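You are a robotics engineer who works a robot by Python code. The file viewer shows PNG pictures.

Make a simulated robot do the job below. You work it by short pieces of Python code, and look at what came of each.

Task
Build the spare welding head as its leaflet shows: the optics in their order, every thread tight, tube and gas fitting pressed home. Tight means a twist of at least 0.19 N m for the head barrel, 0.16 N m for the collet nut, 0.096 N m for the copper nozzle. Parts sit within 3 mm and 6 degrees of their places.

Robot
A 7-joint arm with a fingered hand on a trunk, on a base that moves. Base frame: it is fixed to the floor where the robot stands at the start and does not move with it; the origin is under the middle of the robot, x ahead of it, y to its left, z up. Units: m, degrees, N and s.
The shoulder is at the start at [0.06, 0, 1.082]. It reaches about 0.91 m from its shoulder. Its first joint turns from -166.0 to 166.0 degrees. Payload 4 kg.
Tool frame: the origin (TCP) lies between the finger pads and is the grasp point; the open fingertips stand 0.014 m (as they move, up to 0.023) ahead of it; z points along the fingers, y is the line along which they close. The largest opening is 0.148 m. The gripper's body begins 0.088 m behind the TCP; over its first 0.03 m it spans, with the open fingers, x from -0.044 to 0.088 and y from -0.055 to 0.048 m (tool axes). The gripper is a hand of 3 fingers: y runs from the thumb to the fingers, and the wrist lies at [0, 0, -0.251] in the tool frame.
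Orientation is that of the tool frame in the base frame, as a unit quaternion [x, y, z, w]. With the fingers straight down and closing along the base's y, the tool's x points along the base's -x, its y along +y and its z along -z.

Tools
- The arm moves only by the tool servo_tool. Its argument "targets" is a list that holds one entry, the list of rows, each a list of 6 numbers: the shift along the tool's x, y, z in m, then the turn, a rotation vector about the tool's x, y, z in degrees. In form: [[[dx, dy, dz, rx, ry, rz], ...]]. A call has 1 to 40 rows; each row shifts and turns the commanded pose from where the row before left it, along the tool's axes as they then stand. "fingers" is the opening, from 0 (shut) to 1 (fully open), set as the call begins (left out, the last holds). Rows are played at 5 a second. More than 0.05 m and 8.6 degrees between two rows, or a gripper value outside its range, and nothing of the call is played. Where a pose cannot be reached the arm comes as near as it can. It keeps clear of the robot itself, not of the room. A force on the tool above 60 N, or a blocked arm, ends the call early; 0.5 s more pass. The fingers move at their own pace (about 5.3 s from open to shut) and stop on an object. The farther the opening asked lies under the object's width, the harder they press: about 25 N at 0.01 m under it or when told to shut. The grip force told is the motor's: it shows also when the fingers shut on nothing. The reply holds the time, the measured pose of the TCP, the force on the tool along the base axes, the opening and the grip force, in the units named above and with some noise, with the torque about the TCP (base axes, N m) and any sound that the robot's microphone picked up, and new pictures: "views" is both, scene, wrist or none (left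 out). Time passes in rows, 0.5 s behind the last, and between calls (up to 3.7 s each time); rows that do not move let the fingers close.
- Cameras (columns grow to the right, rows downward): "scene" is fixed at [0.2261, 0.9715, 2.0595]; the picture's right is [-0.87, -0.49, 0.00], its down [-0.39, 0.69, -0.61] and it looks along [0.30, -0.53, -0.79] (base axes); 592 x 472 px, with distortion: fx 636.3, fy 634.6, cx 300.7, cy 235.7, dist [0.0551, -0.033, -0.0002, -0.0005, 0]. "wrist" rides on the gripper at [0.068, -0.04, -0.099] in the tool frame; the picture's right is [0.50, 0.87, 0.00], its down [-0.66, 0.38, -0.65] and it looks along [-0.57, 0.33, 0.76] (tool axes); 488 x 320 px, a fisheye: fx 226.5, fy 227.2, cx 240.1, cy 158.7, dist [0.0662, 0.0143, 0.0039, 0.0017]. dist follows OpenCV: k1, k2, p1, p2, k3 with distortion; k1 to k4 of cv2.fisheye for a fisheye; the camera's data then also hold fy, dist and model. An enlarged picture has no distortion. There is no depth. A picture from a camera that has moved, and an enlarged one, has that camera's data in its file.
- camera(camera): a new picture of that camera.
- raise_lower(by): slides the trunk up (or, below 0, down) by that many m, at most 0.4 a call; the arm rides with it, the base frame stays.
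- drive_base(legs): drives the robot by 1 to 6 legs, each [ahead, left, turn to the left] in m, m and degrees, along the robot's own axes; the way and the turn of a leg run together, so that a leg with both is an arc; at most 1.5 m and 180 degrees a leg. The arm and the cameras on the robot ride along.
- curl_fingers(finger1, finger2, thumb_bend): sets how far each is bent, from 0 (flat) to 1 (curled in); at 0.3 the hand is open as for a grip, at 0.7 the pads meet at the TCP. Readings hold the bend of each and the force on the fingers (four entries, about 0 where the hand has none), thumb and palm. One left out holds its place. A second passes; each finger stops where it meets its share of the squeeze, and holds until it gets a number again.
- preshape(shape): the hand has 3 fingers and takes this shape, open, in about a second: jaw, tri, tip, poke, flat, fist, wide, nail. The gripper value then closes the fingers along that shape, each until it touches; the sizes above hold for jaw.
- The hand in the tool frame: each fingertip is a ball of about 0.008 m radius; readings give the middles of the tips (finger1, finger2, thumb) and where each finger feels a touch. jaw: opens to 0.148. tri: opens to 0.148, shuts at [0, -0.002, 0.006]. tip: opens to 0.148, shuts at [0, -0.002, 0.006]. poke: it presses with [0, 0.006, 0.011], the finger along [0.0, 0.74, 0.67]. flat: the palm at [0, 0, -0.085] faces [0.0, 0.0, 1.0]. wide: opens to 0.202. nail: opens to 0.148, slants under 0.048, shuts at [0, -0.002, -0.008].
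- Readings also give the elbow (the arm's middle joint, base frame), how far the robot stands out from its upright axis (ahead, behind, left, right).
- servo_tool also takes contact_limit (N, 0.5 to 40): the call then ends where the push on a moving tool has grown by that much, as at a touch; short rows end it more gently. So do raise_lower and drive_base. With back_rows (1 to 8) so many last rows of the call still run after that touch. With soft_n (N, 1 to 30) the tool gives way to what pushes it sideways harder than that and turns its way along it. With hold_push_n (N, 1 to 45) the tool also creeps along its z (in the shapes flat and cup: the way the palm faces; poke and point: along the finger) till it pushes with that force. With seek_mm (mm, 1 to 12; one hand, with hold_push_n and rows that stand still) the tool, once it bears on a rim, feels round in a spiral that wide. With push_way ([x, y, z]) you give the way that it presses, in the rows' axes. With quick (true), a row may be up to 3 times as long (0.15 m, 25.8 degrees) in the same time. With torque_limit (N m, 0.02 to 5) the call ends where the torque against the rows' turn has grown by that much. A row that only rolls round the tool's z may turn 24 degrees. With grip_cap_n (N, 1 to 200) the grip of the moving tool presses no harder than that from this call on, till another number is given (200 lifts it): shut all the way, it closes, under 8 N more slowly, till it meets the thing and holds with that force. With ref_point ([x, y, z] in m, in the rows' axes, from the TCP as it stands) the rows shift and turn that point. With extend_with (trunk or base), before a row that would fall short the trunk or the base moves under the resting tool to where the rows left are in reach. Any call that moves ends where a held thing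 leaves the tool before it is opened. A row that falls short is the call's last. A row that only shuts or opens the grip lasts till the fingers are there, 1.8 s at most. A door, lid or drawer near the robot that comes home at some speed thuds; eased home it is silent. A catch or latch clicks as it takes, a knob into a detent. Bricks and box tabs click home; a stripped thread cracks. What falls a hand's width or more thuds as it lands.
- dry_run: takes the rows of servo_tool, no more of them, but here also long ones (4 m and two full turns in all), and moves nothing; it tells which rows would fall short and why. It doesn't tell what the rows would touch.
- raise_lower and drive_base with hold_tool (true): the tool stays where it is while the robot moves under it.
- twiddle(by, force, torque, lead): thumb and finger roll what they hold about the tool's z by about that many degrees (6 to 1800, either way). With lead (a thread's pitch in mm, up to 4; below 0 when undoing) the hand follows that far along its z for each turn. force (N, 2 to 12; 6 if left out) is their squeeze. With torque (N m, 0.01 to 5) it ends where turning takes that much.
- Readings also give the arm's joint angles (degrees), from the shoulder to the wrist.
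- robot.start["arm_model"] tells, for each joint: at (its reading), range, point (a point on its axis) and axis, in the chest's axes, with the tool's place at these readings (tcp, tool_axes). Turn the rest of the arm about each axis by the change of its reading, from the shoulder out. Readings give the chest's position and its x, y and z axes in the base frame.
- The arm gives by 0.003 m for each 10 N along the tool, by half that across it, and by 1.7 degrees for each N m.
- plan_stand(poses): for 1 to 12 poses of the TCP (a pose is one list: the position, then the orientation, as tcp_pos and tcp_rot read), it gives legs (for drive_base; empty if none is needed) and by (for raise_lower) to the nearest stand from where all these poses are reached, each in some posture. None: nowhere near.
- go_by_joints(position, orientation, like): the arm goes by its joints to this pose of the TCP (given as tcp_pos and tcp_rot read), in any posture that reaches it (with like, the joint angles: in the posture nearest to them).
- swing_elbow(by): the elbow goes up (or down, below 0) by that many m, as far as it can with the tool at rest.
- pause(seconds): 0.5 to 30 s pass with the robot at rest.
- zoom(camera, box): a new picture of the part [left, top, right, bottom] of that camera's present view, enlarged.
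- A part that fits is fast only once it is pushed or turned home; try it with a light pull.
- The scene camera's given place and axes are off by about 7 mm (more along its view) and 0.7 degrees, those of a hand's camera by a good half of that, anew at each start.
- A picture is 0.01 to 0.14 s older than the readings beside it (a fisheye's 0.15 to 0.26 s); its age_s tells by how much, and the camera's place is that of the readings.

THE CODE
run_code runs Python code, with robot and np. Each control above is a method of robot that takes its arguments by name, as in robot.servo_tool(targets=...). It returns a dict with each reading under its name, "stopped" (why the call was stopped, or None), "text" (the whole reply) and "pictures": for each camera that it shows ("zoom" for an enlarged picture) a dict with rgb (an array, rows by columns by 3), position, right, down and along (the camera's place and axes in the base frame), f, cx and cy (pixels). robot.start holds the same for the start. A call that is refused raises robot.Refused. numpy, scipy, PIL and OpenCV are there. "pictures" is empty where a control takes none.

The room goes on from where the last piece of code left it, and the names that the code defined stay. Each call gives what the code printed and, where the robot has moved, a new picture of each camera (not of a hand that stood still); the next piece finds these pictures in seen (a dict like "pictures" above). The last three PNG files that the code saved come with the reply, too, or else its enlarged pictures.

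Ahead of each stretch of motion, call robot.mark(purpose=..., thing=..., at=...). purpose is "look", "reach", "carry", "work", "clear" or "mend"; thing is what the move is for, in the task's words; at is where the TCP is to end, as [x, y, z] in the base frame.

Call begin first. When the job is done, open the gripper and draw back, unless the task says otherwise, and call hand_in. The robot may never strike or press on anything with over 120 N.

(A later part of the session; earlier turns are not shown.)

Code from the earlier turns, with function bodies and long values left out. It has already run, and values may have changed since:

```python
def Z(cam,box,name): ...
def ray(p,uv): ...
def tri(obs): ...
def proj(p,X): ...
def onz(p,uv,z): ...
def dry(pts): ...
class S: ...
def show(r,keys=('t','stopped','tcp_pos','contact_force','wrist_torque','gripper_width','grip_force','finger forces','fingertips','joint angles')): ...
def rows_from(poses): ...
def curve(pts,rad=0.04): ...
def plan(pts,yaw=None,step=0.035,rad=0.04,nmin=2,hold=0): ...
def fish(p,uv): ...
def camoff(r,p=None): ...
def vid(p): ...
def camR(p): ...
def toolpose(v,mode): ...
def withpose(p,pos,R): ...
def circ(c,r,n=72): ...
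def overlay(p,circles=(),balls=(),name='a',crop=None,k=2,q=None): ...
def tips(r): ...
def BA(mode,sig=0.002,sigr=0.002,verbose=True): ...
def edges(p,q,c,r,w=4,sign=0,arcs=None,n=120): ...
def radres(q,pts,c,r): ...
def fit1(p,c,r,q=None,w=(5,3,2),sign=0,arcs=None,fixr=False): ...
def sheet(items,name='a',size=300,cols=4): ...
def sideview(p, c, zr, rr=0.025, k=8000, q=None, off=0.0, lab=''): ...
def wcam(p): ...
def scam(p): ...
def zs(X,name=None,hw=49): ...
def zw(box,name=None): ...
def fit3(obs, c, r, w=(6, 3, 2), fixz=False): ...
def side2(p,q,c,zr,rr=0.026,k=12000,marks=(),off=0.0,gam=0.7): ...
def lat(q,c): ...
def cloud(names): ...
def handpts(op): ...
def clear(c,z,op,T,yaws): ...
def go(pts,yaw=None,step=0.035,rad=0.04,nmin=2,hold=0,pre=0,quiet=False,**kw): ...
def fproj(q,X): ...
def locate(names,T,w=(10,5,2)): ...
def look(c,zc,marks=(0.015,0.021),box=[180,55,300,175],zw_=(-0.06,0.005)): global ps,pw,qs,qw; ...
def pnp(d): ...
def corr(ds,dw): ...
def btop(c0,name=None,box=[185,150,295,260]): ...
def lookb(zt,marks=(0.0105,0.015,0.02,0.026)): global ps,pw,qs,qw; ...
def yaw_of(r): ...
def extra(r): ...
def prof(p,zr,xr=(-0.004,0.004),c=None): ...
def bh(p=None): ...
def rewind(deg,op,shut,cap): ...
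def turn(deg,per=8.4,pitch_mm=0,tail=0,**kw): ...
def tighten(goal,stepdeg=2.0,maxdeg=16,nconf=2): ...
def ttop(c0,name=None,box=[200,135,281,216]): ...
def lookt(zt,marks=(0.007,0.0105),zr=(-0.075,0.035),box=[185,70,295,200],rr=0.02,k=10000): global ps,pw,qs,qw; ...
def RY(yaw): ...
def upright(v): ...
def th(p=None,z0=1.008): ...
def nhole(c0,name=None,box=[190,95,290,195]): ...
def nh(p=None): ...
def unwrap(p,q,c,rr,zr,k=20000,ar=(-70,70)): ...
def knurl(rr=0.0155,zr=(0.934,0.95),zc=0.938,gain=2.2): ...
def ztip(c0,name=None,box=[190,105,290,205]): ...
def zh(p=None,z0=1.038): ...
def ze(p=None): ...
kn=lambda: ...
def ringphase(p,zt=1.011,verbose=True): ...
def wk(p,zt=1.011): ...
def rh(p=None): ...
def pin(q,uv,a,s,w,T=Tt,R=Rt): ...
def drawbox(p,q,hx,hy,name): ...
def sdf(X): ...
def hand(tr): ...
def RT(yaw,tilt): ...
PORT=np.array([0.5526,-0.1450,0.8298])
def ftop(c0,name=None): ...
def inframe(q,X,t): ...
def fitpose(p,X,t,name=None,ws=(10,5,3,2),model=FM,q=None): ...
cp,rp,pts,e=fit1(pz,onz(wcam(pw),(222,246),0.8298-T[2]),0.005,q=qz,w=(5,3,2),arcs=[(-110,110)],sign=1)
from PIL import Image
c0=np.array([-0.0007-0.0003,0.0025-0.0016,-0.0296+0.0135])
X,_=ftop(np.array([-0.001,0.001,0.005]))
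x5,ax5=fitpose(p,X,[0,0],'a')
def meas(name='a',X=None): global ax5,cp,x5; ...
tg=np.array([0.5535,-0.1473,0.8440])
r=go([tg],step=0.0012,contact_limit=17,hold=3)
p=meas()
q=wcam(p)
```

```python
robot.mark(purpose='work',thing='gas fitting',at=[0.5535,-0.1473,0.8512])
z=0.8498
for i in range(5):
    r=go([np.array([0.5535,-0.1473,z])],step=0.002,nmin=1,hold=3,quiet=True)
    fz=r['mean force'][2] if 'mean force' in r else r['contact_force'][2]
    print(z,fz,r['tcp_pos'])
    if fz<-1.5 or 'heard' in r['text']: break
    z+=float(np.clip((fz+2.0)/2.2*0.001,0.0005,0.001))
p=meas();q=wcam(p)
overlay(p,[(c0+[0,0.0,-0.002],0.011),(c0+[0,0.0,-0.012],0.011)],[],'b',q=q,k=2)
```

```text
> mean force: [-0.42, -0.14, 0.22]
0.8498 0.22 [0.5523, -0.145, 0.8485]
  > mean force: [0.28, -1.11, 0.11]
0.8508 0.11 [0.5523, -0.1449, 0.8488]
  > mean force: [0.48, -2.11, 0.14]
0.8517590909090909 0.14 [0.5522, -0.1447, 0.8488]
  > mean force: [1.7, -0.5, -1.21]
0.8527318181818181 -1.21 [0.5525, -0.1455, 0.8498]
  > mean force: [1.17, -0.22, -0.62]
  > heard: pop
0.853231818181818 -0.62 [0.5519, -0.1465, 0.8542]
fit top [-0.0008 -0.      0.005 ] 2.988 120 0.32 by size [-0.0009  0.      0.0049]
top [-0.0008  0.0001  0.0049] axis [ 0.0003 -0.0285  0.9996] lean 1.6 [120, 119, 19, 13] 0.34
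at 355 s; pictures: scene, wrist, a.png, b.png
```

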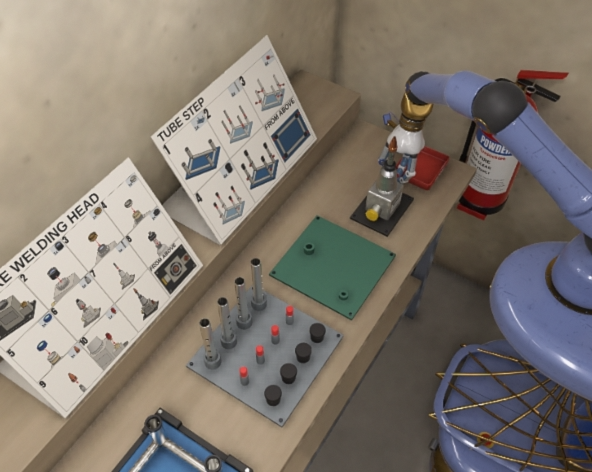

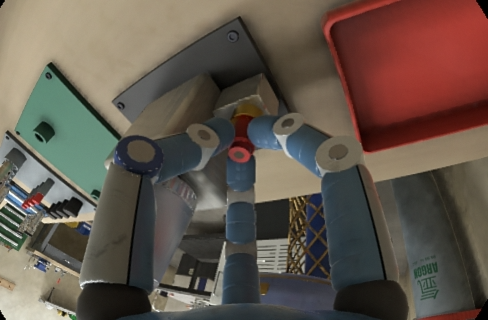

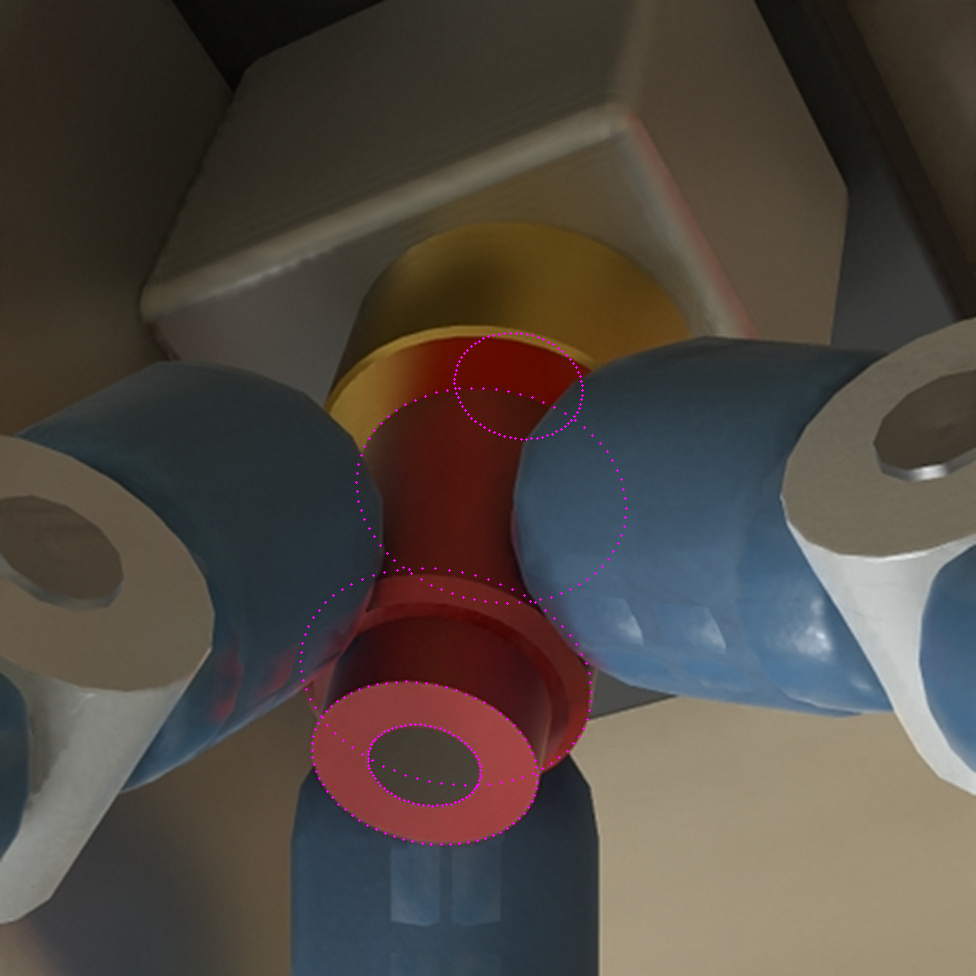

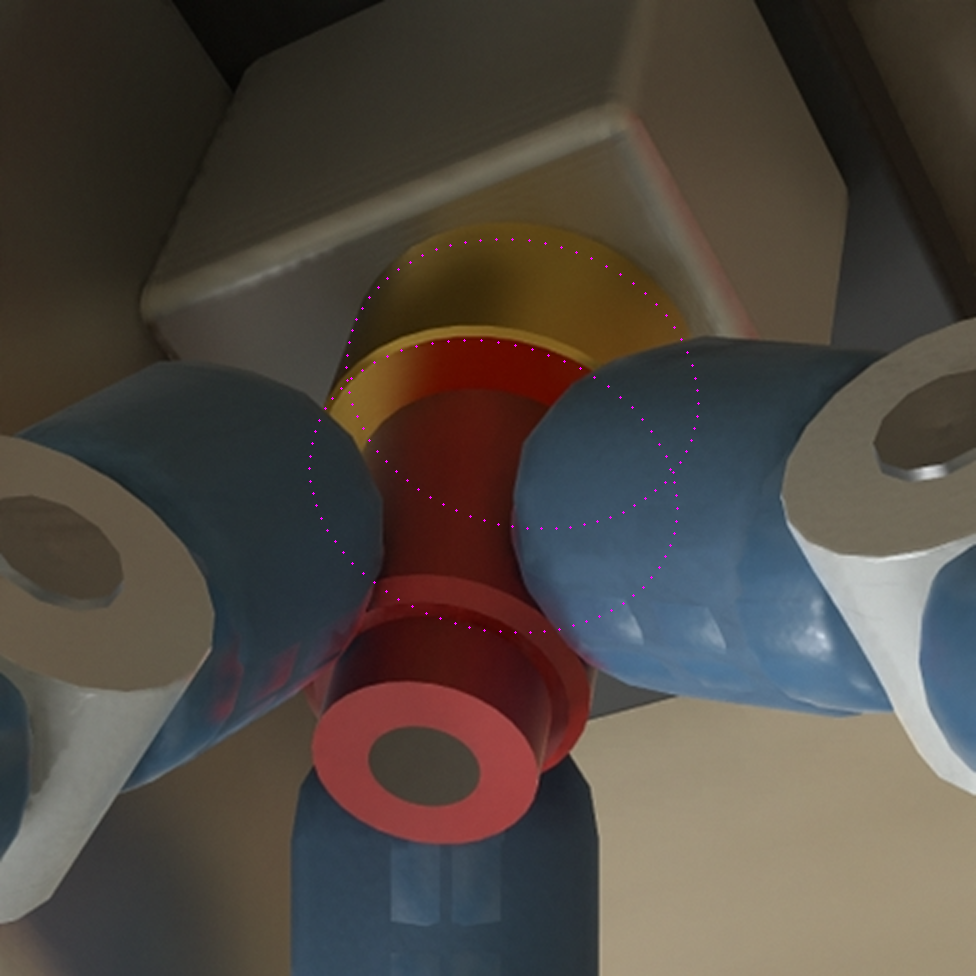

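```python
tg=np.array([0.5537,-0.1475,0.871])
robot.mark(purpose='mend',thing='gas fitting',at=[float(v) for v in tg])
r=go([tg],step=0.006,contact_limit=6,grip_cap_n=10)
p=meas();q=wcam(p)
overlay(p,[(c0+[0,0.0,-0.0215],0.011),(c0+[0,0.0,-0.0215],0.0053)],[],'b',q=q,k=2)
c,rr,pts,e=fit1(p,c0+[0,0,-0.0215],0.011,q=q,w=(8,4,2));print(c,rr,len(pts),e, q['position']+(c-q['position'])*0.011/rr)
print('tip',x5[:3]-0.031*ax5)
```

```text
{'t': 357.1, 'stopped': None, 'tcp_pos': [0.5519, -0.1454, 0.8688], 'contact_force': [-0.1, -0.2, -0.2], 'wrist_torque': [0.02, -0.01, 0.0], 'gripper_width': 0.0132, 'grip_force': 6.9, 'finger forces': [6.7, 7.1, 0.0, 0.1, 4.2, 0.0], 'fingertips': [[0.0124, 0.0072, 0.0049], [-0.0119, 0.0082, 0.0051], [0.0, -0.013, 0.0047]], 'joint angles': [-2.2, 50.7, -38.1, 87.0, 46.4, 64.4, 101.1]}
  yaw,tilt [116.9465  -0.8811  13.0756]  cmd [ 0.5537 -0.1475  0.871 ]
fit top [-0.0007  0.0002  0.005 ] 3.07 120 0.74 by size [ 0.001  -0.0015  0.0072]
top [-0.0004  0.      0.0052] axis [ 0.0357 -0.0634  0.9973] lean 4.2 [120, 118, 22, 14] 0.28
[ 0.0006 -0.0002 -0.0376] 0.010704692023607378 68 0.3560504606659915 [-0.0012  0.0015 -0.0411]
tip [-0.0015  0.002  -0.0257]
at 357 s; pictures: scene, wrist, a.png, b.png
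```

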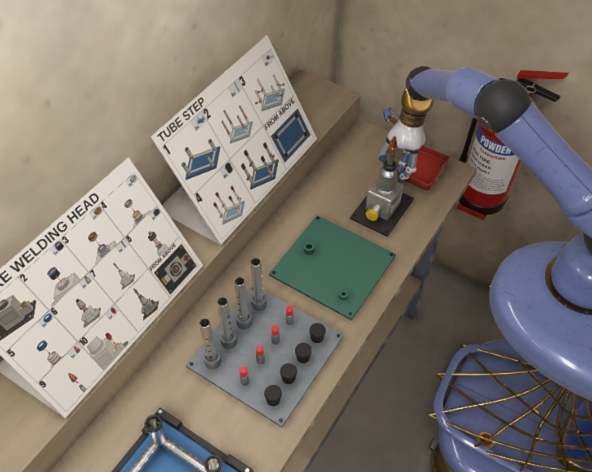

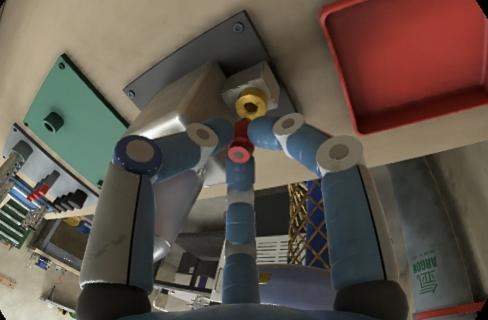

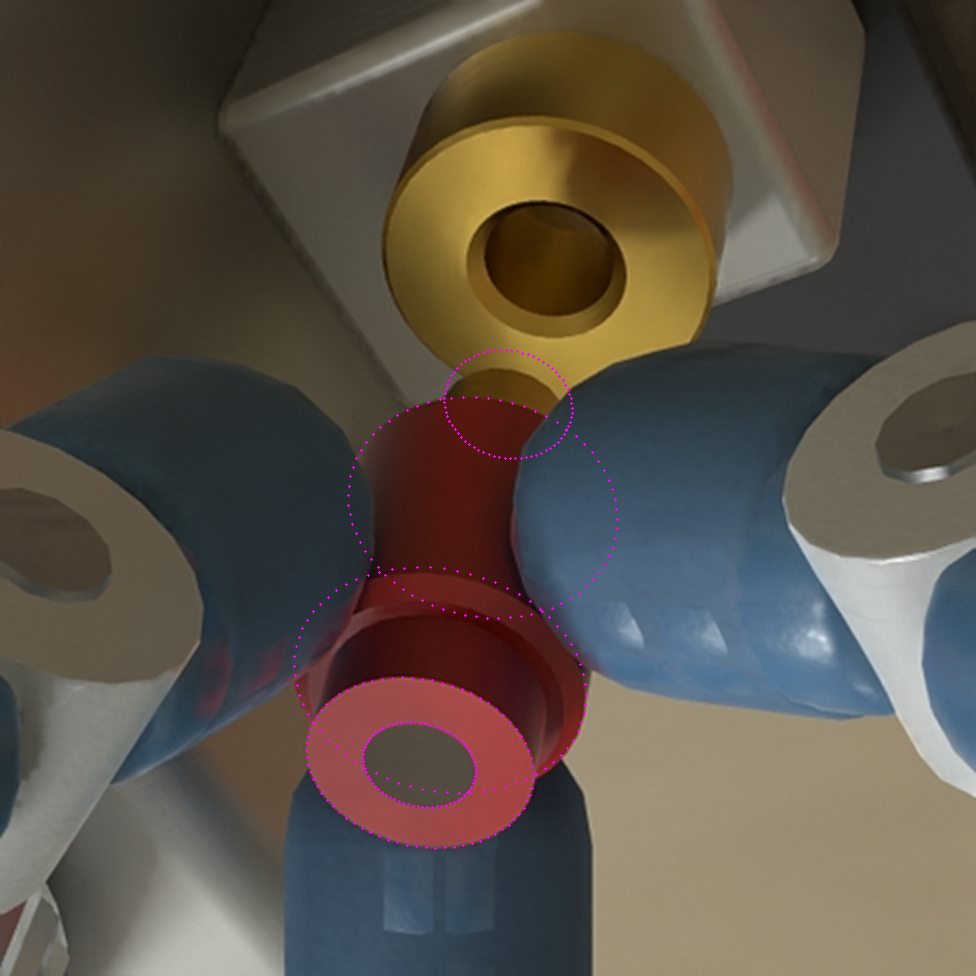

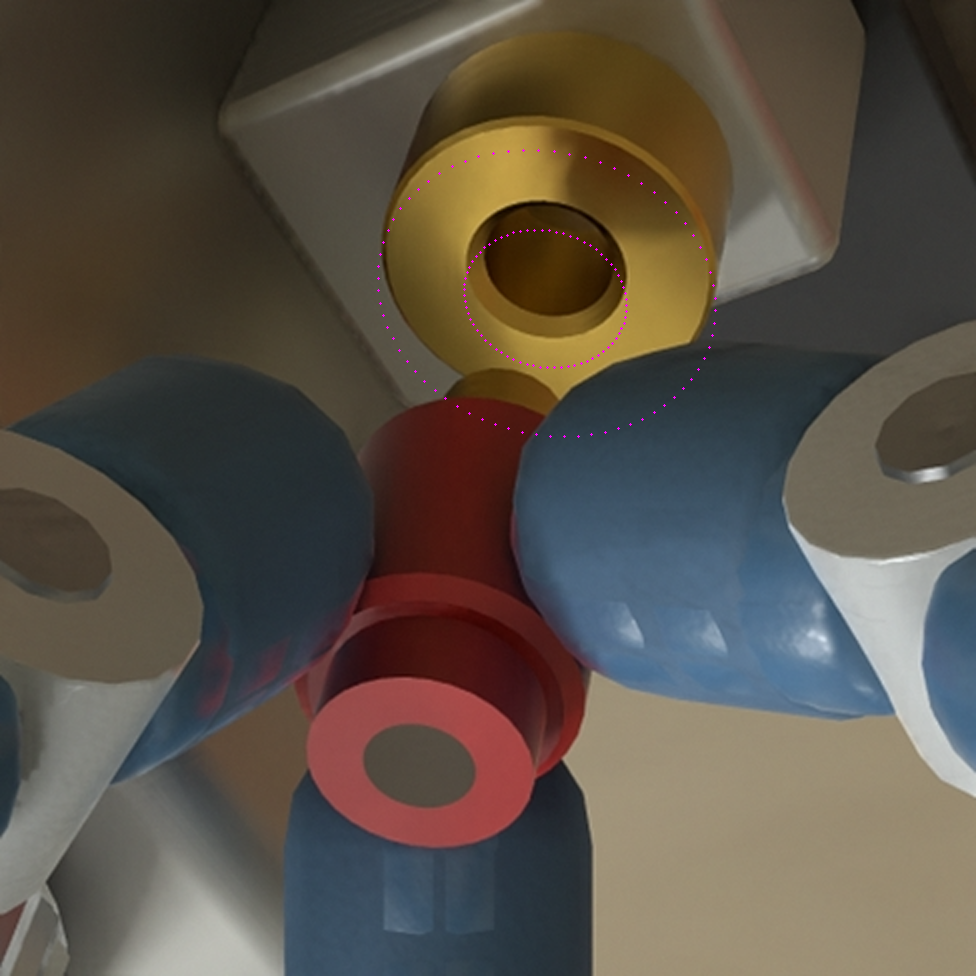

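```python
tg=np.array([0.5542,-0.1482,0.8575])
robot.mark(purpose='mend',thing='gas fitting',at=[0.5535,-0.1473,0.8505])
r=go([np.array([0.5542,-0.1482,0.863]),tg],step=0.003,contact_limit=3)
p=meas();q=wcam(p)
Image.fromarray(p['rgb']).resize((976,976),Image.BICUBIC).save('b.png')
print('tip',x5[:3]-0.031*ax5)
```

```text
{'t': 359.0, 'stopped': None, 'tcp_pos': [0.5526, -0.1469, 0.8563], 'contact_force': [-0.4, -0.6, -0.4], 'wrist_torque': [0.0, 0.0, 0.03], 'gripper_width': 0.0132, 'grip_force': 7.4, 'finger forces': [6.9, 7.2, 0.0, 0.1, 4.2, 0.0], 'fingertips': [[0.0124, 0.0072, 0.0049], [-0.0119, 0.0082, 0.0051], [0.0, -0.013, 0.0047]], 'joint angles': [-1.6, 52.1, -37.4, 86.8, 47.2, 63.3, 100.4]}
  yaw,tilt [116.8494  -0.8918  13.068 ]  cmd [ 0.5542 -0.1482  0.8575]
fit top [-0.0007  0.0002  0.005 ] 3.073 120 0.79 by size [ 0.0011 -0.0015  0.0072]
top [-0.0003 -0.0001  0.0053] axis [ 0.0344 -0.059   0.9977] lean 3.9 [120, 119, 21, 13] 0.31
tip [-0.0014  0.0018 -0.0256]
at 359 s; pictures: scene, wrist, a.png, b.png
```

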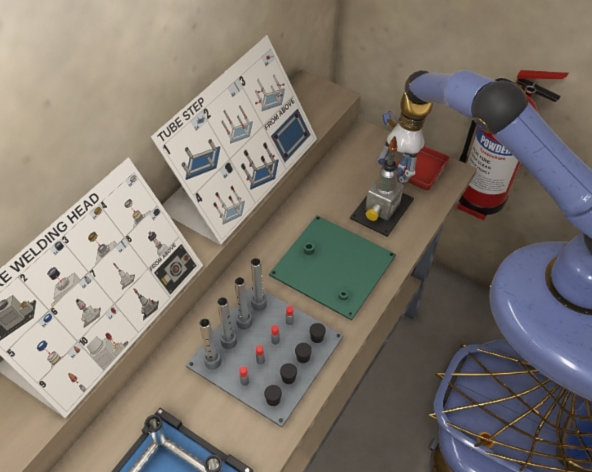

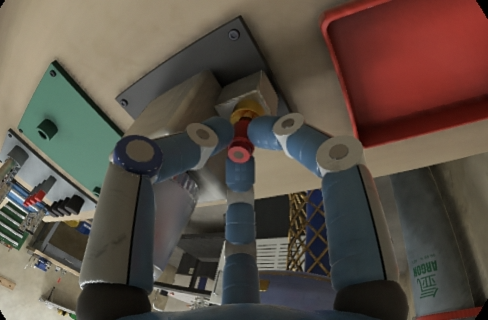

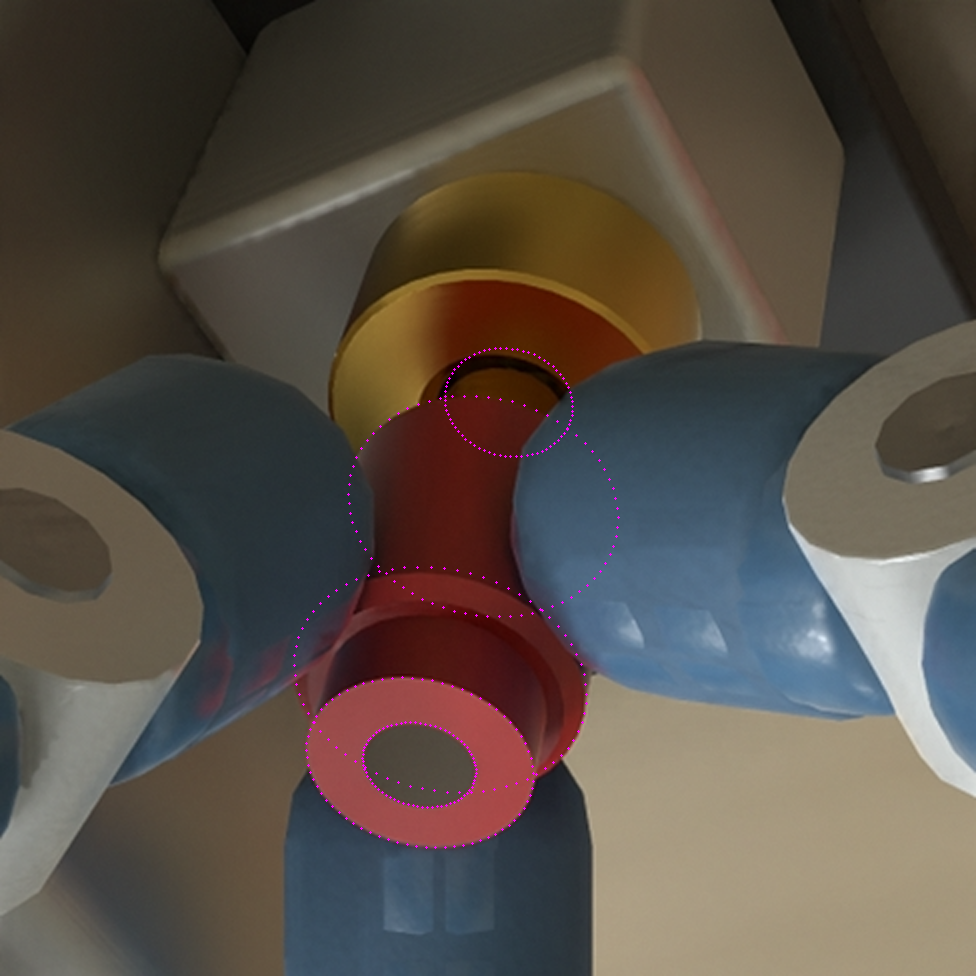

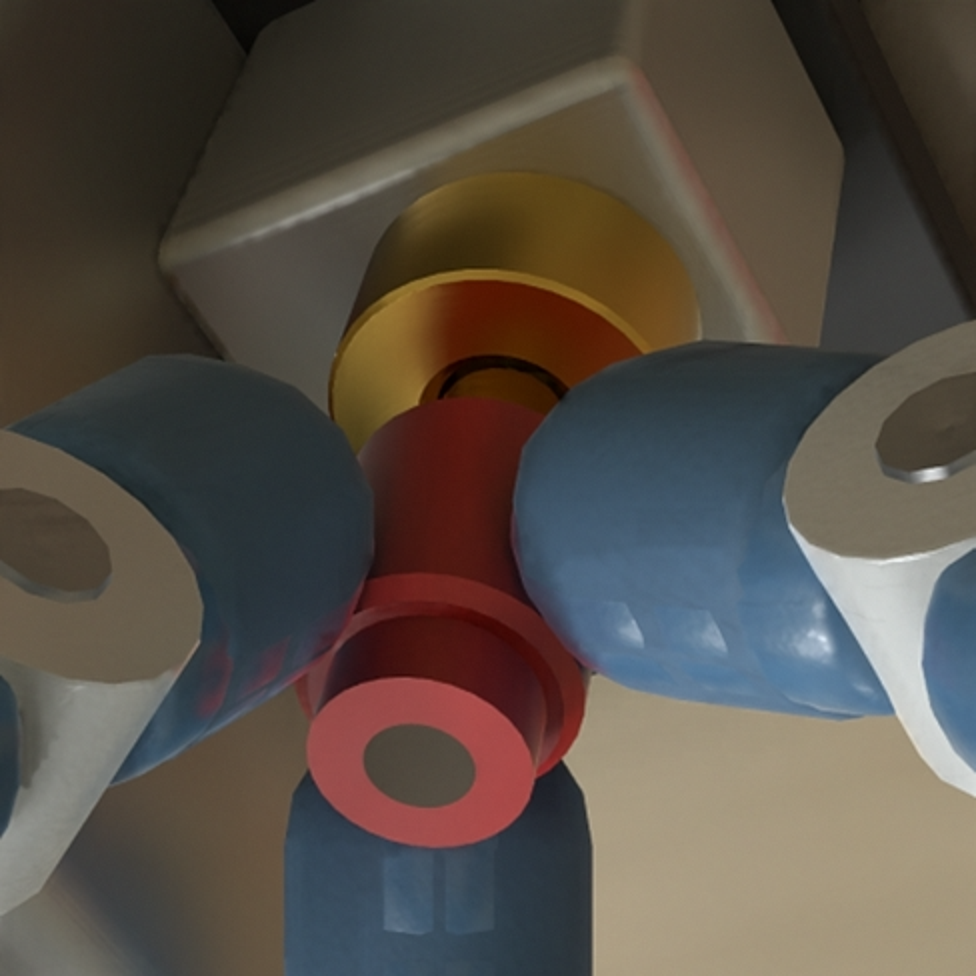

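```python
r=go([np.array([0.5539,-0.1477,0.855]),np.array([0.5536,-0.1474,0.8518])],step=0.0012,contact_limit=4)
if not r['stopped']:
    tg=np.array([0.5536,-0.1474,0.8418])
    robot.mark(purpose='work',thing='gas fitting',at=[float(v) for v in tg])
    r=go([tg],step=0.0012,pre=2,contact_limit=19,hold=4,grip_cap_n=18,fingers=0)
print(r.get('touch'))
p=meas();q=wcam(p)
overlay(p,[(c0,0.011),(c0+[0,0.0,-0.010],0.011)],[],'b',q=q,k=2)
```

```text
{'t': 360.6, 'stopped': None, 'tcp_pos': [0.5521, -0.1459, 0.8503], 'contact_force': [0.6, -0.1, 0.1], 'wrist_torque': [-0.05, 0.01, 0.01], 'gripper_width': 0.0132, 'grip_force': 7.0, 'finger forces': [7.3, 6.1, 0.0, 0.0, 4.2, 0.1], 'fingertips': [[0.0124, 0.0072, 0.0049], [-0.0119, 0.0082, 0.0051], [0.0, -0.013, 0.0047]], 'joint angles': [-1.5, 52.5, -37.1, 87.0, 47.5, 62.6, 100.2]}
  yaw,tilt [116.8494  -0.8918  13.068 ]  cmd [ 0.5536 -0.1474  0.8518]
{'t': 364.4, 'stopped': None, 'tcp_pos': [0.5521, -0.1457, 0.847], 'contact_force': [0.3, -1.4, 15.9], 'wrist_torque': [-0.04, -0.02, 0.02], 'gripper_width': 0.0148, 'grip_force': 18.0, 'finger forces': [21.1, 18.9, 0.1, 0.0, 16.6, 0.0], 'fingertips': [[0.0112, 0.0063, 0.005], [-0.0117, 0.007, 0.0039], [0.0002, -0.0112, 0.0045]], 'joint angles': [-1.4, 52.9, -36.8, 87.1, 47.8, 62.0, 99.8]}
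  yaw,tilt [116.9753  -1.1348  13.0539]  cmd [ 0.5536 -0.1474  0.8418]
  > mean force: [0.44, -1.7, 14.96]
  > heard: snap
[[0.0071, 0.0055, 0.0045], [-0.0075, 0.005, 0.0041], [-0.0001, -0.007, 0.0048]]
fit top [-0.0025  0.0017  0.005 ] 3.084 120 0.33 by size [-0.0005 -0.0003  0.0076]
top [-0.0007 -0.0001  0.0072] axis [ 0.0062 -0.0315  0.9995] lean 1.8 [120, 118, 20, 12] 0.34
at 364 s; pictures: scene, wrist, a.png, b.png
```

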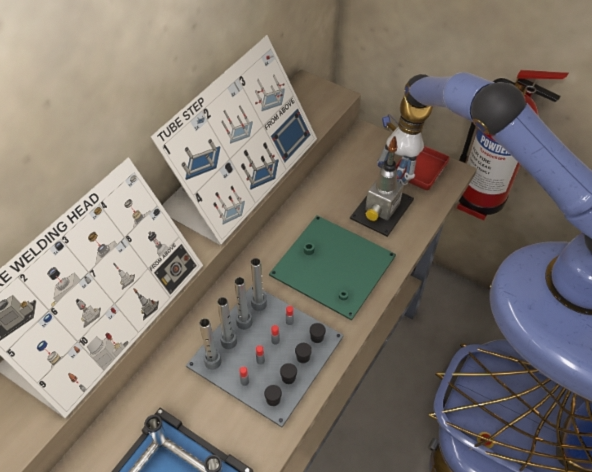

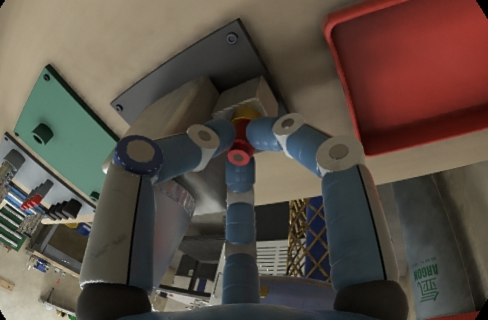

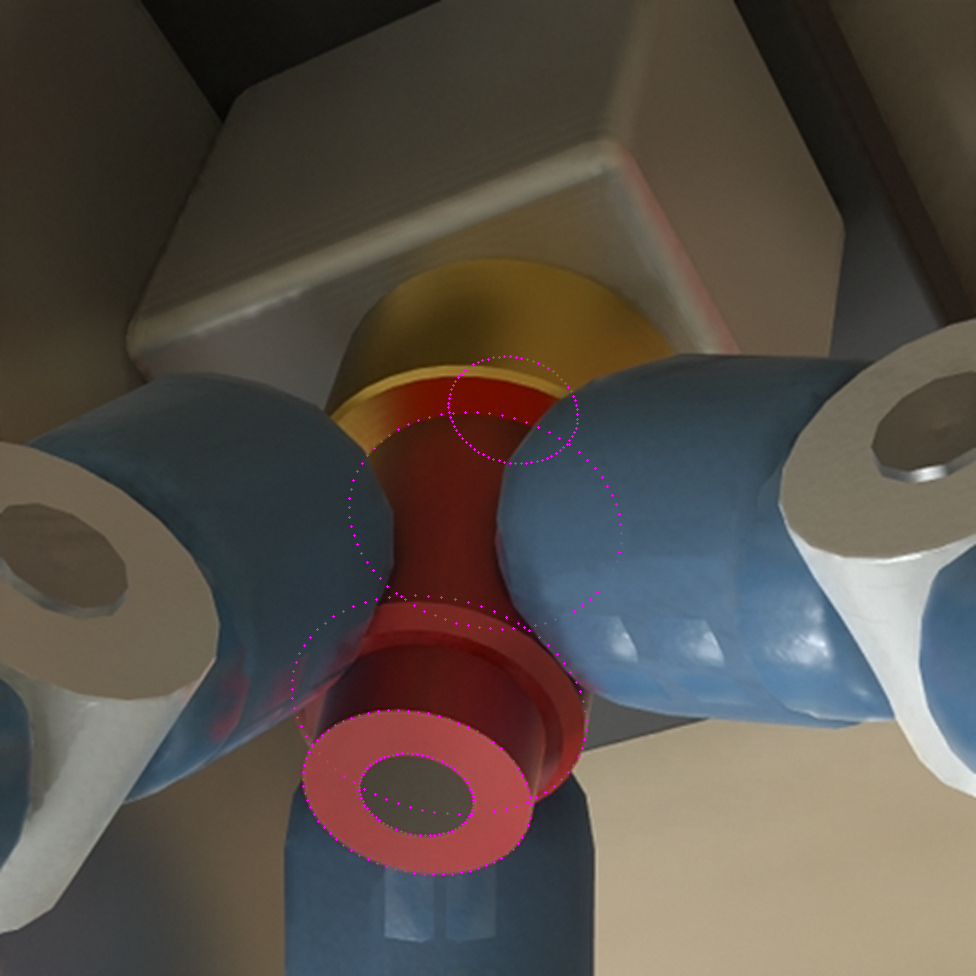

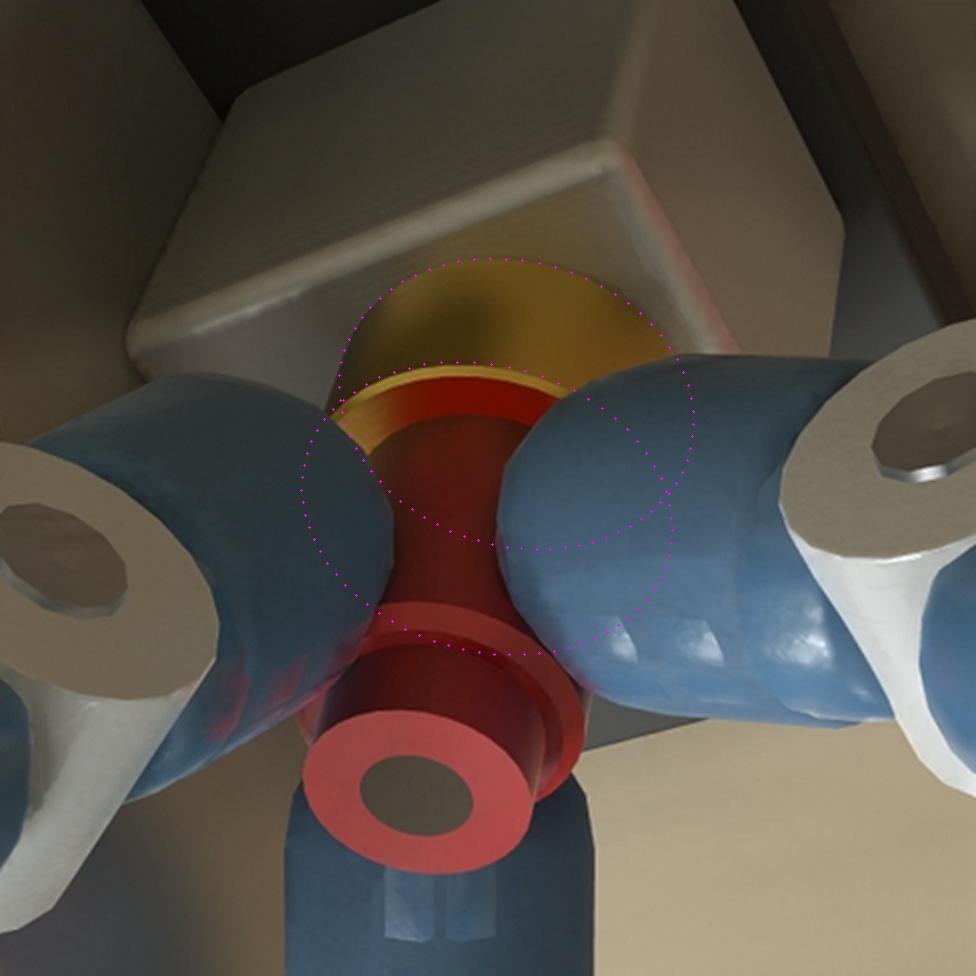

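```python
robot.mark(purpose='work',thing='gas fitting',at=[0.5536,-0.1474,0.8525])
def gap():
    p=zw([205,85,285,175]);q=wcam(p)
    X,_=ftop(np.array([-0.001,0.001,0.005]))
    x,ax=fitpose(p,X,[0,0])
    return p,x
ims=[]
for z in (0.8505,0.8517):
    r=go([np.array([0.5536,-0.1474,z])],step=0.002,nmin=1,hold=4,quiet=True,grip_cap_n=10)
    print(z,r['tcp_pos'],r['finger forces'],r['wrist_torque'])
    p,x=gap();ims.append(p['rgb'][140:460,130:330])
    if r['mean force'][2]<-1.5 or 'heard' in r['text']: break
Image.fromarray(np.hstack(ims)).resize((400*len(ims),640),Image.BICUBIC).save('a.png')
```

```text
> mean force: [-0.69, -0.58, -1.26]
0.8505 [0.5534, -0.1456, 0.8488] [8.2, 7.3, 0.0, 0.0, 3.6, 0.0] [-0.05, 0.01, 0.0]
fit top [-0.0012  0.0004  0.005 ] 2.973 120 0.01 by size [-0.0016  0.0008  0.0045]
top [-0.001   0.0002  0.0052] axis [0.0027 0.0006 1.    ] lean 0.2 [120, 119, 19, 14] 0.36
  > mean force: [-0.8, -0.4, -2.52]
0.8517 [0.5537, -0.1455, 0.8488] [10.0, 9.0, 0.0, 0.1, 5.8, 0.0] [-0.06, -0.03, 0.05]
fit top [-0.0014  0.0003  0.005 ] 2.971 120 0.01 by size [-0.0018  0.0007  0.0045]
top [-0.0012  0.0001  0.0051] axis [ 0.0014 -0.0034  1.    ] lean 0.2 [120, 118, 17, 14] 0.3
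at 368 s; pictures: scene, wrist, a.png
```

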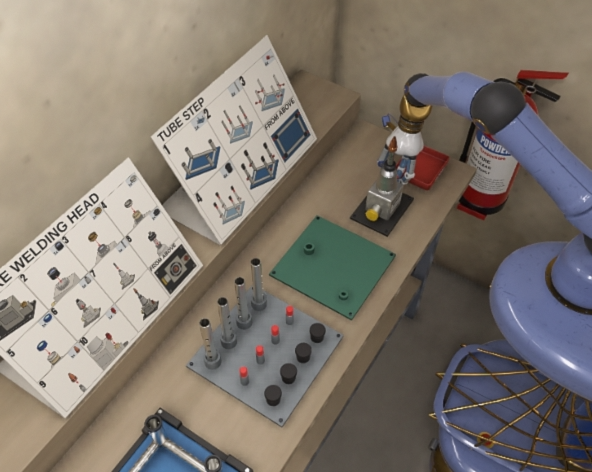

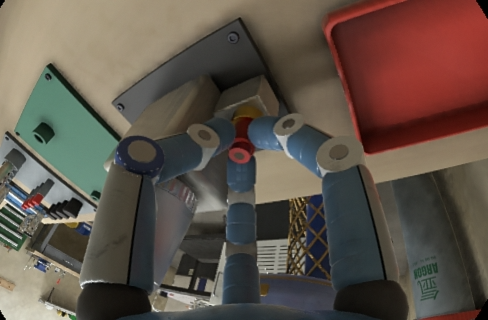

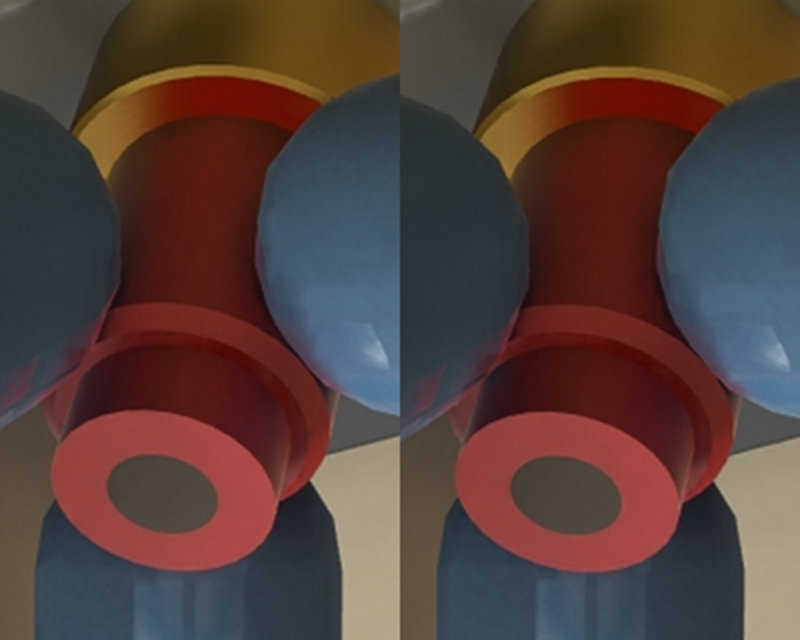

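```python
robot.mark(purpose='clear',thing='gas fitting',at=[0.5534,-0.150,0.885])
r=go([np.array([0.5534,-0.1481,0.8505])],nmin=2,hold=2,fingers=0.15)
p,x=gap()
Image.fromarray(p['rgb']).resize((976,976),Image.BICUBIC).save('a.png')
if max(r['finger forces'])<0.4 and 'heard' not in r['text']:
    r=go([np.array([0.5534,-0.1481,0.868]),np.array([0.5534,-0.150,0.885])],step=0.012,rad=0.005)
    p=zw([205,55,295,145]);Image.fromarray(p['rgb']).resize((976,976),Image.BICUBIC).save('b.png')
```

```text
{'t': 369.4, 'stopped': None, 'tcp_pos': [0.5519, -0.1462, 0.8479], 'contact_force': [-0.7, -0.4, 0.3], 'wrist_torque': [-0.03, 0.05, 0.01], 'gripper_width': 0.0231, 'grip_force': 0.2, 'finger forces': [0.0, 0.2, 0.0, 0.0, 0.0, 0.0], 'fingertips': [[0.0158, 0.0096, 0.0059], [-0.0153, 0.0098, 0.0057], [-0.0005, -0.0198, 0.0045]], 'joint angles': [-1.3, 52.6, -36.9, 87.0, 47.5, 62.5, 100.1]}
  yaw,tilt [116.9952  -0.7765  13.1243]  cmd [ 0.5534 -0.1481  0.8505]
  > mean force: [0.05, 0.01, 0.06]
fit top [-0.0006  0.0009  0.005 ] 2.953 120 0.01 by size [-0.0014  0.0017  0.004 ]
top [-0.0009  0.0012  0.0045] axis [ 0.0034 -0.006   1.    ] lean 0.4 [120, 118, 25, 17] 0.31
{'t': 370.7, 'stopped': None, 'tcp_pos': [0.553, -0.1479, 0.8836], 'contact_force': [-0.3, 0.3, -0.6], 'wrist_torque': [0.0, -0.01, 0.02], 'gripper_width': 0.0231, 'grip_force': 0.0, 'finger forces': [0.1, 0.1, 0.0, 0.1, 0.0, 0.1], 'fingertips': [[0.0158, 0.0096, 0.0059], [-0.0153, 0.0098, 0.0057], [-0.0005, -0.0198, 0.0045]], 'joint angles': [-2.0, 49.4, -38.4, 86.3, 45.2, 65.8, 102.0]}
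  yaw,tilt [116.9952  -0.7765  13.1243]  cmd [ 0.5534 -0.15    0.885 ]
at 371 s; pictures: scene, wrist, a.png, b.png
```

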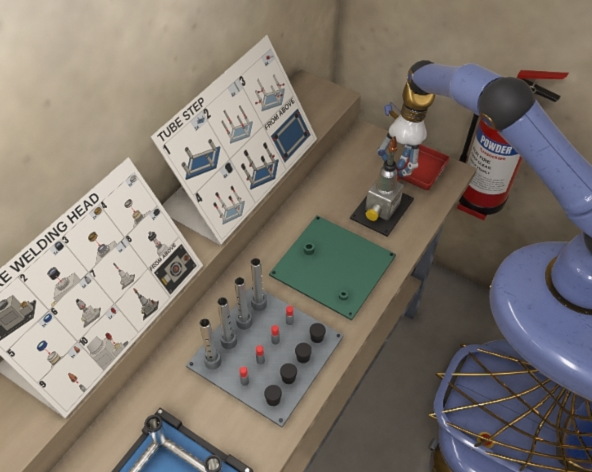

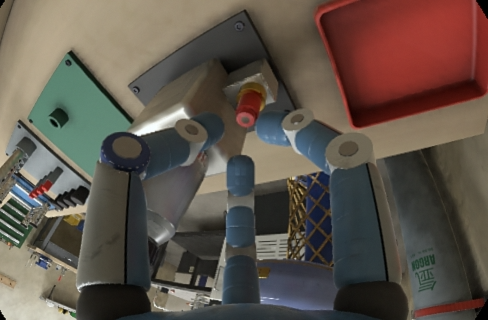

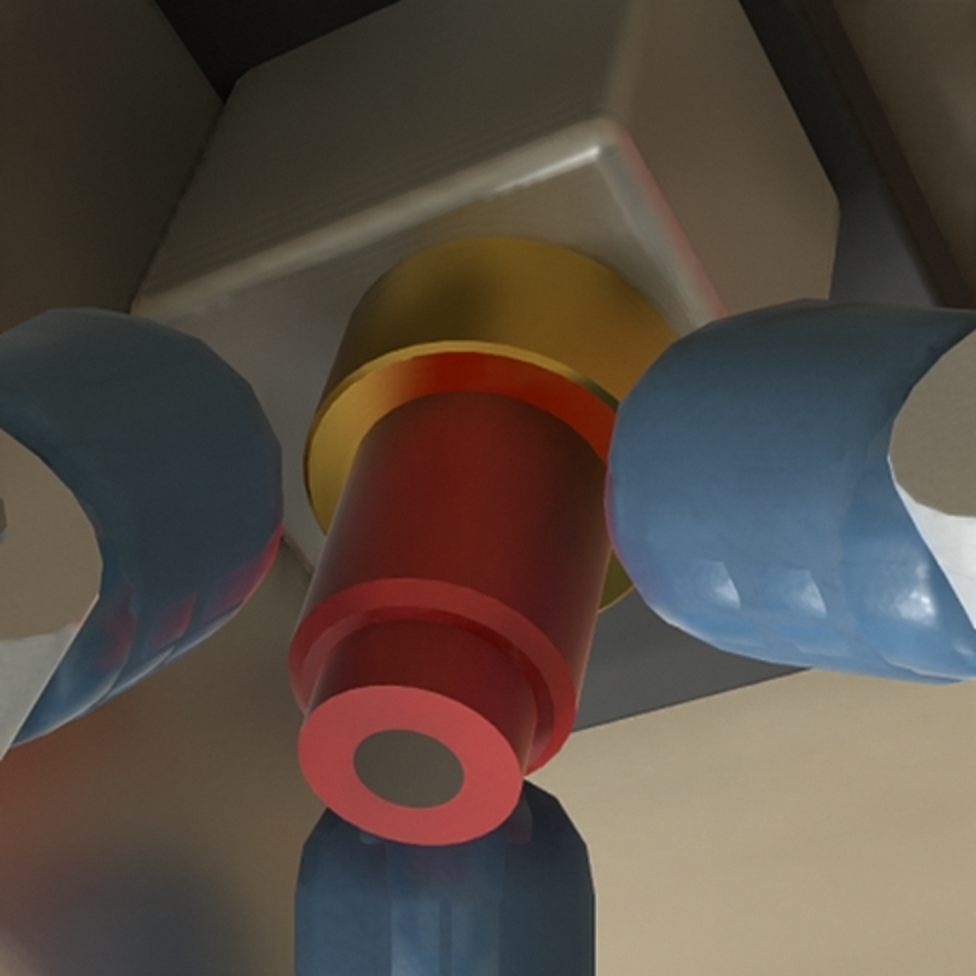

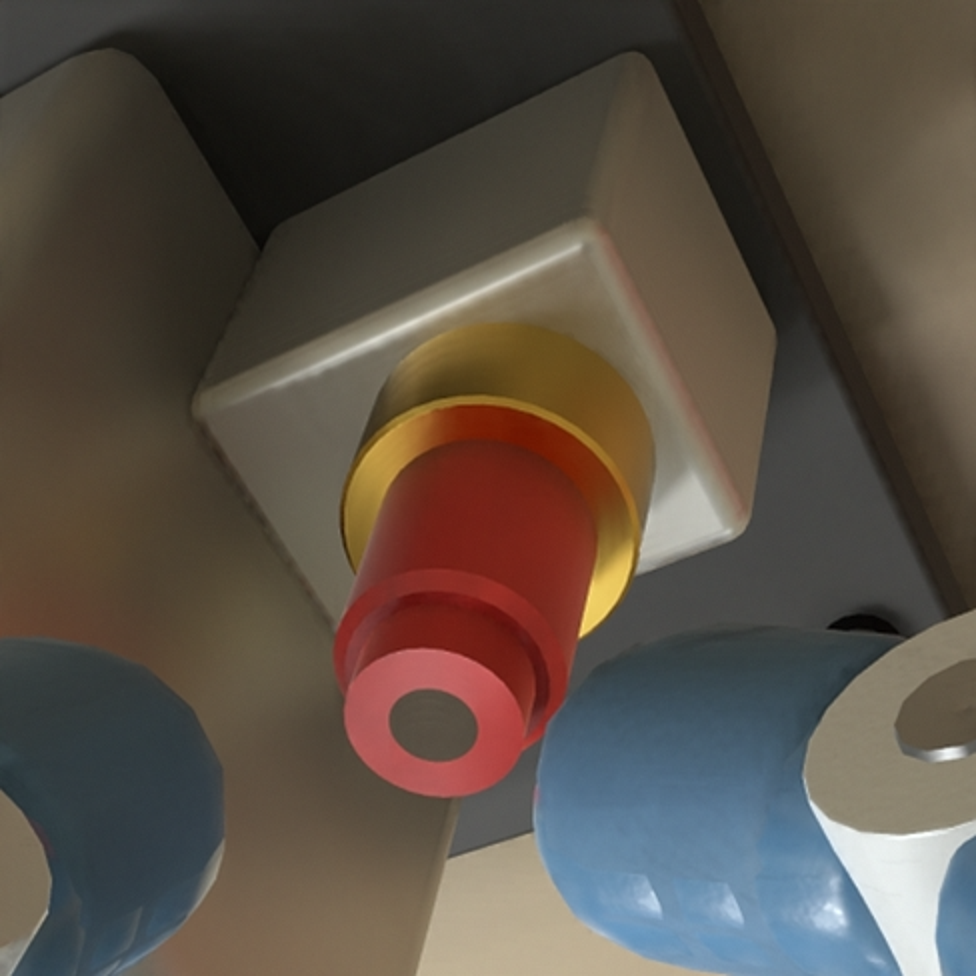

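```python
tg=np.array([0.52,-0.28,1.02])
pts=[np.array([0.55,-0.20,0.92]),tg]
print(robot.dry_run(targets=[rows_from(plan(pts,None,0.025,0.04,2,0))])['text'][:300])
robot.mark(purpose='clear',thing='welding head',at=[float(v) for v in tg])
r=go(pts,step=0.02,hold=8,fingers=1)
print(zh(None,1.038),rh())
a=zs(np.array([0.5556,-0.0873,0.92]),'a',hw=65)
w=robot.camera(camera='wrist')['pictures']['wrist']
Image.fromarray(w['rgb']).resize((1464,960),Image.BICUBIC).save('w.png')
```

```text
every row is in reach
fingertips at the last pose, as now bent (base frame): [[0.517, -0.295, 1.008], [0.503, -0.268, 1.014], [0.536, -0.269, 1.015]]
{'t': 374.9, 'stopped': None, 'tcp_pos': [0.5177, -0.2781, 1.0178], 'contact_force': [-0.5, 0.1, -0.8], 'wrist_torque': [-0.01, -0.01, -0.02], 'gripper_width': 0.1479, 'grip_force': 0.1, 'finger forces': [0.1, 0.0, 0.0, 0.0, 0.1, 0.0], 'fingertips': [[0.0707, 0.0414, 0.006], [-0.0706, 0.0408, 0.0057], [0.0001, -0.0823, 0.006]], 'joint angles': [14.3, 45.9, -42.2, 66.4, 38.1, 88.0, 98.9]}
  yaw,tilt [116.9465  -0.8811  13.0756]  cmd [ 0.52 -0.28  1.02]
  > mean force: [-0.03, -0.07, 0.19]
nozzle tip z 1037.7 lat 0.33 r 1.8
nozzle ring 999.85
1.037698359732021 None
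at 375 s; pictures: scene, wrist, a.png, w.png
```

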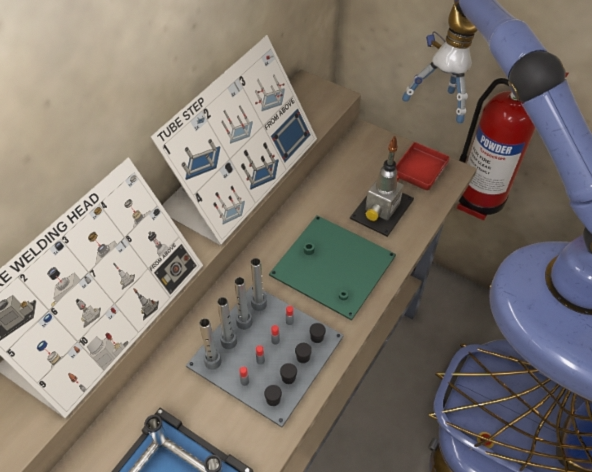

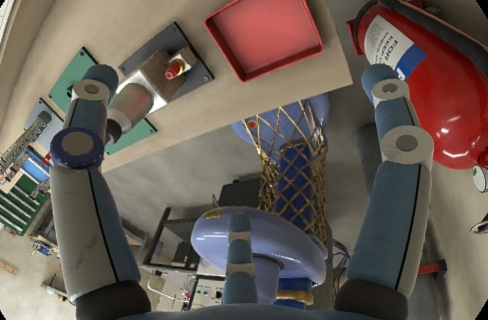

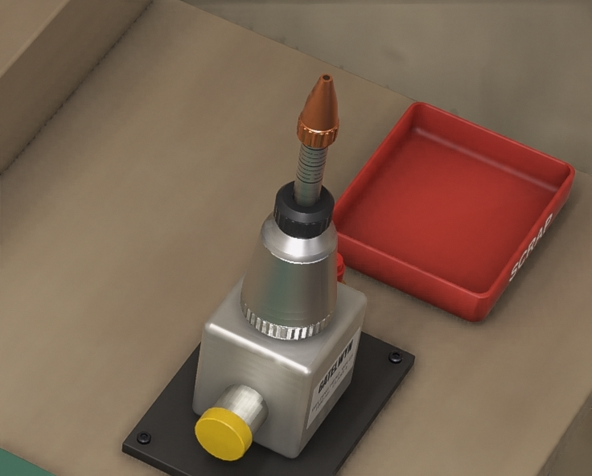

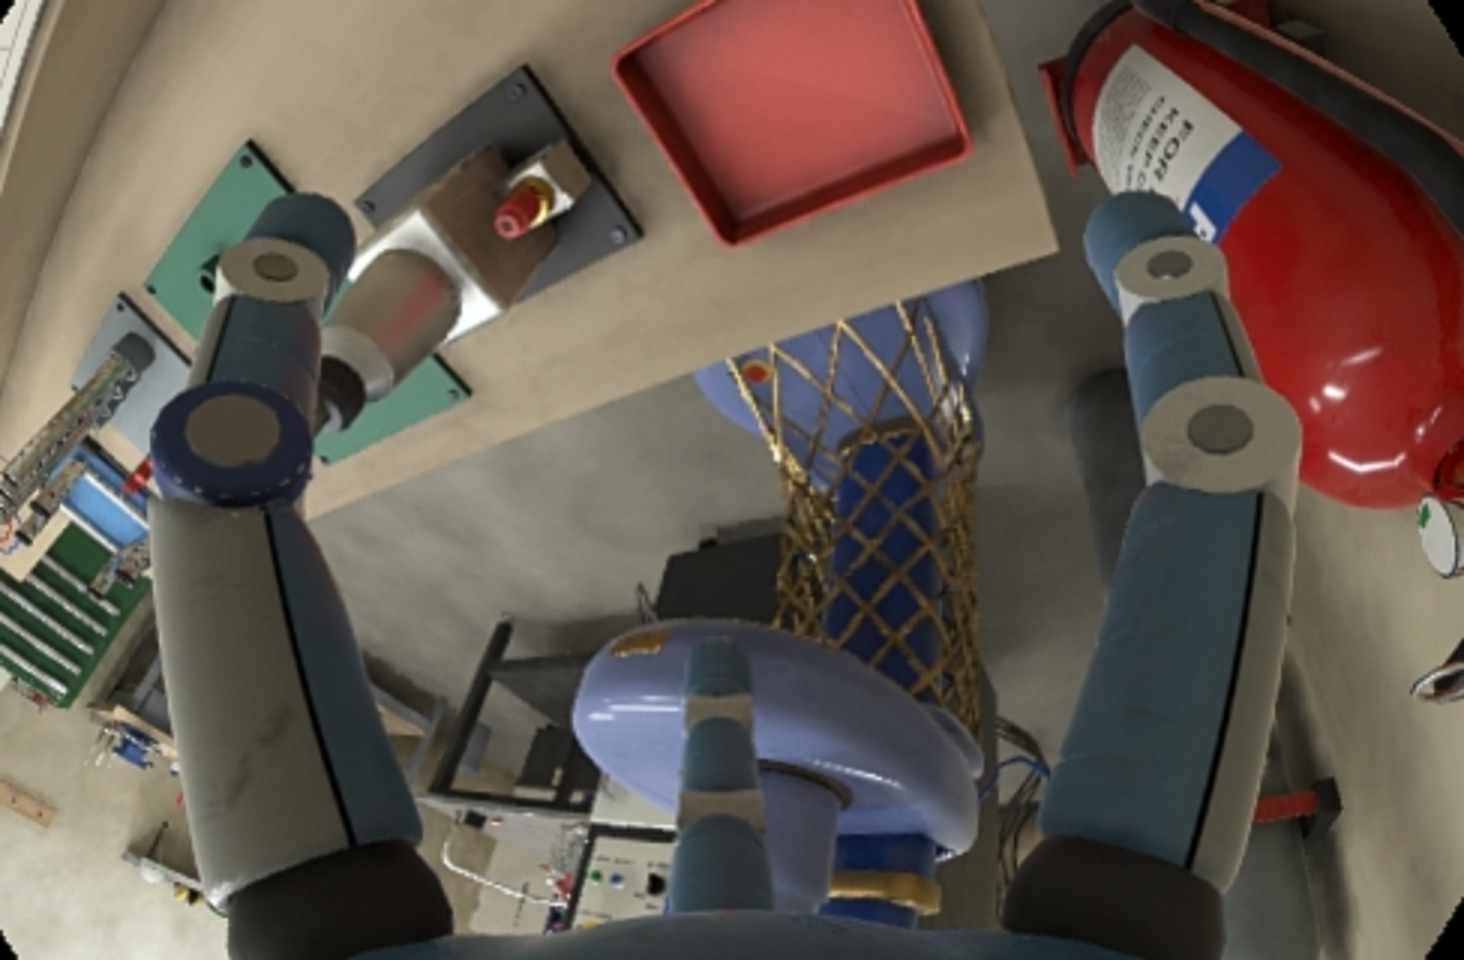

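```python
p=zw([100,35,205,145],'a')
b=robot.zoom(camera='scene',box=[0,150,215,420])['pictures']['zoom'];Image.fromarray(b['rgb']).resize((b['rgb'].shape[1]*2,b['rgb'].shape[0]*2),Image.BICUBIC).save('b.png')
s0=robot.start['pictures']['scene']['rgb'];s1=robot.camera(camera='scene')['pictures']['scene']['rgb']
Image.fromarray(np.hstack([s0,s1])).save('c.png')
```

```text
at 375 s; pictures: a.png, b.png, c.png
```

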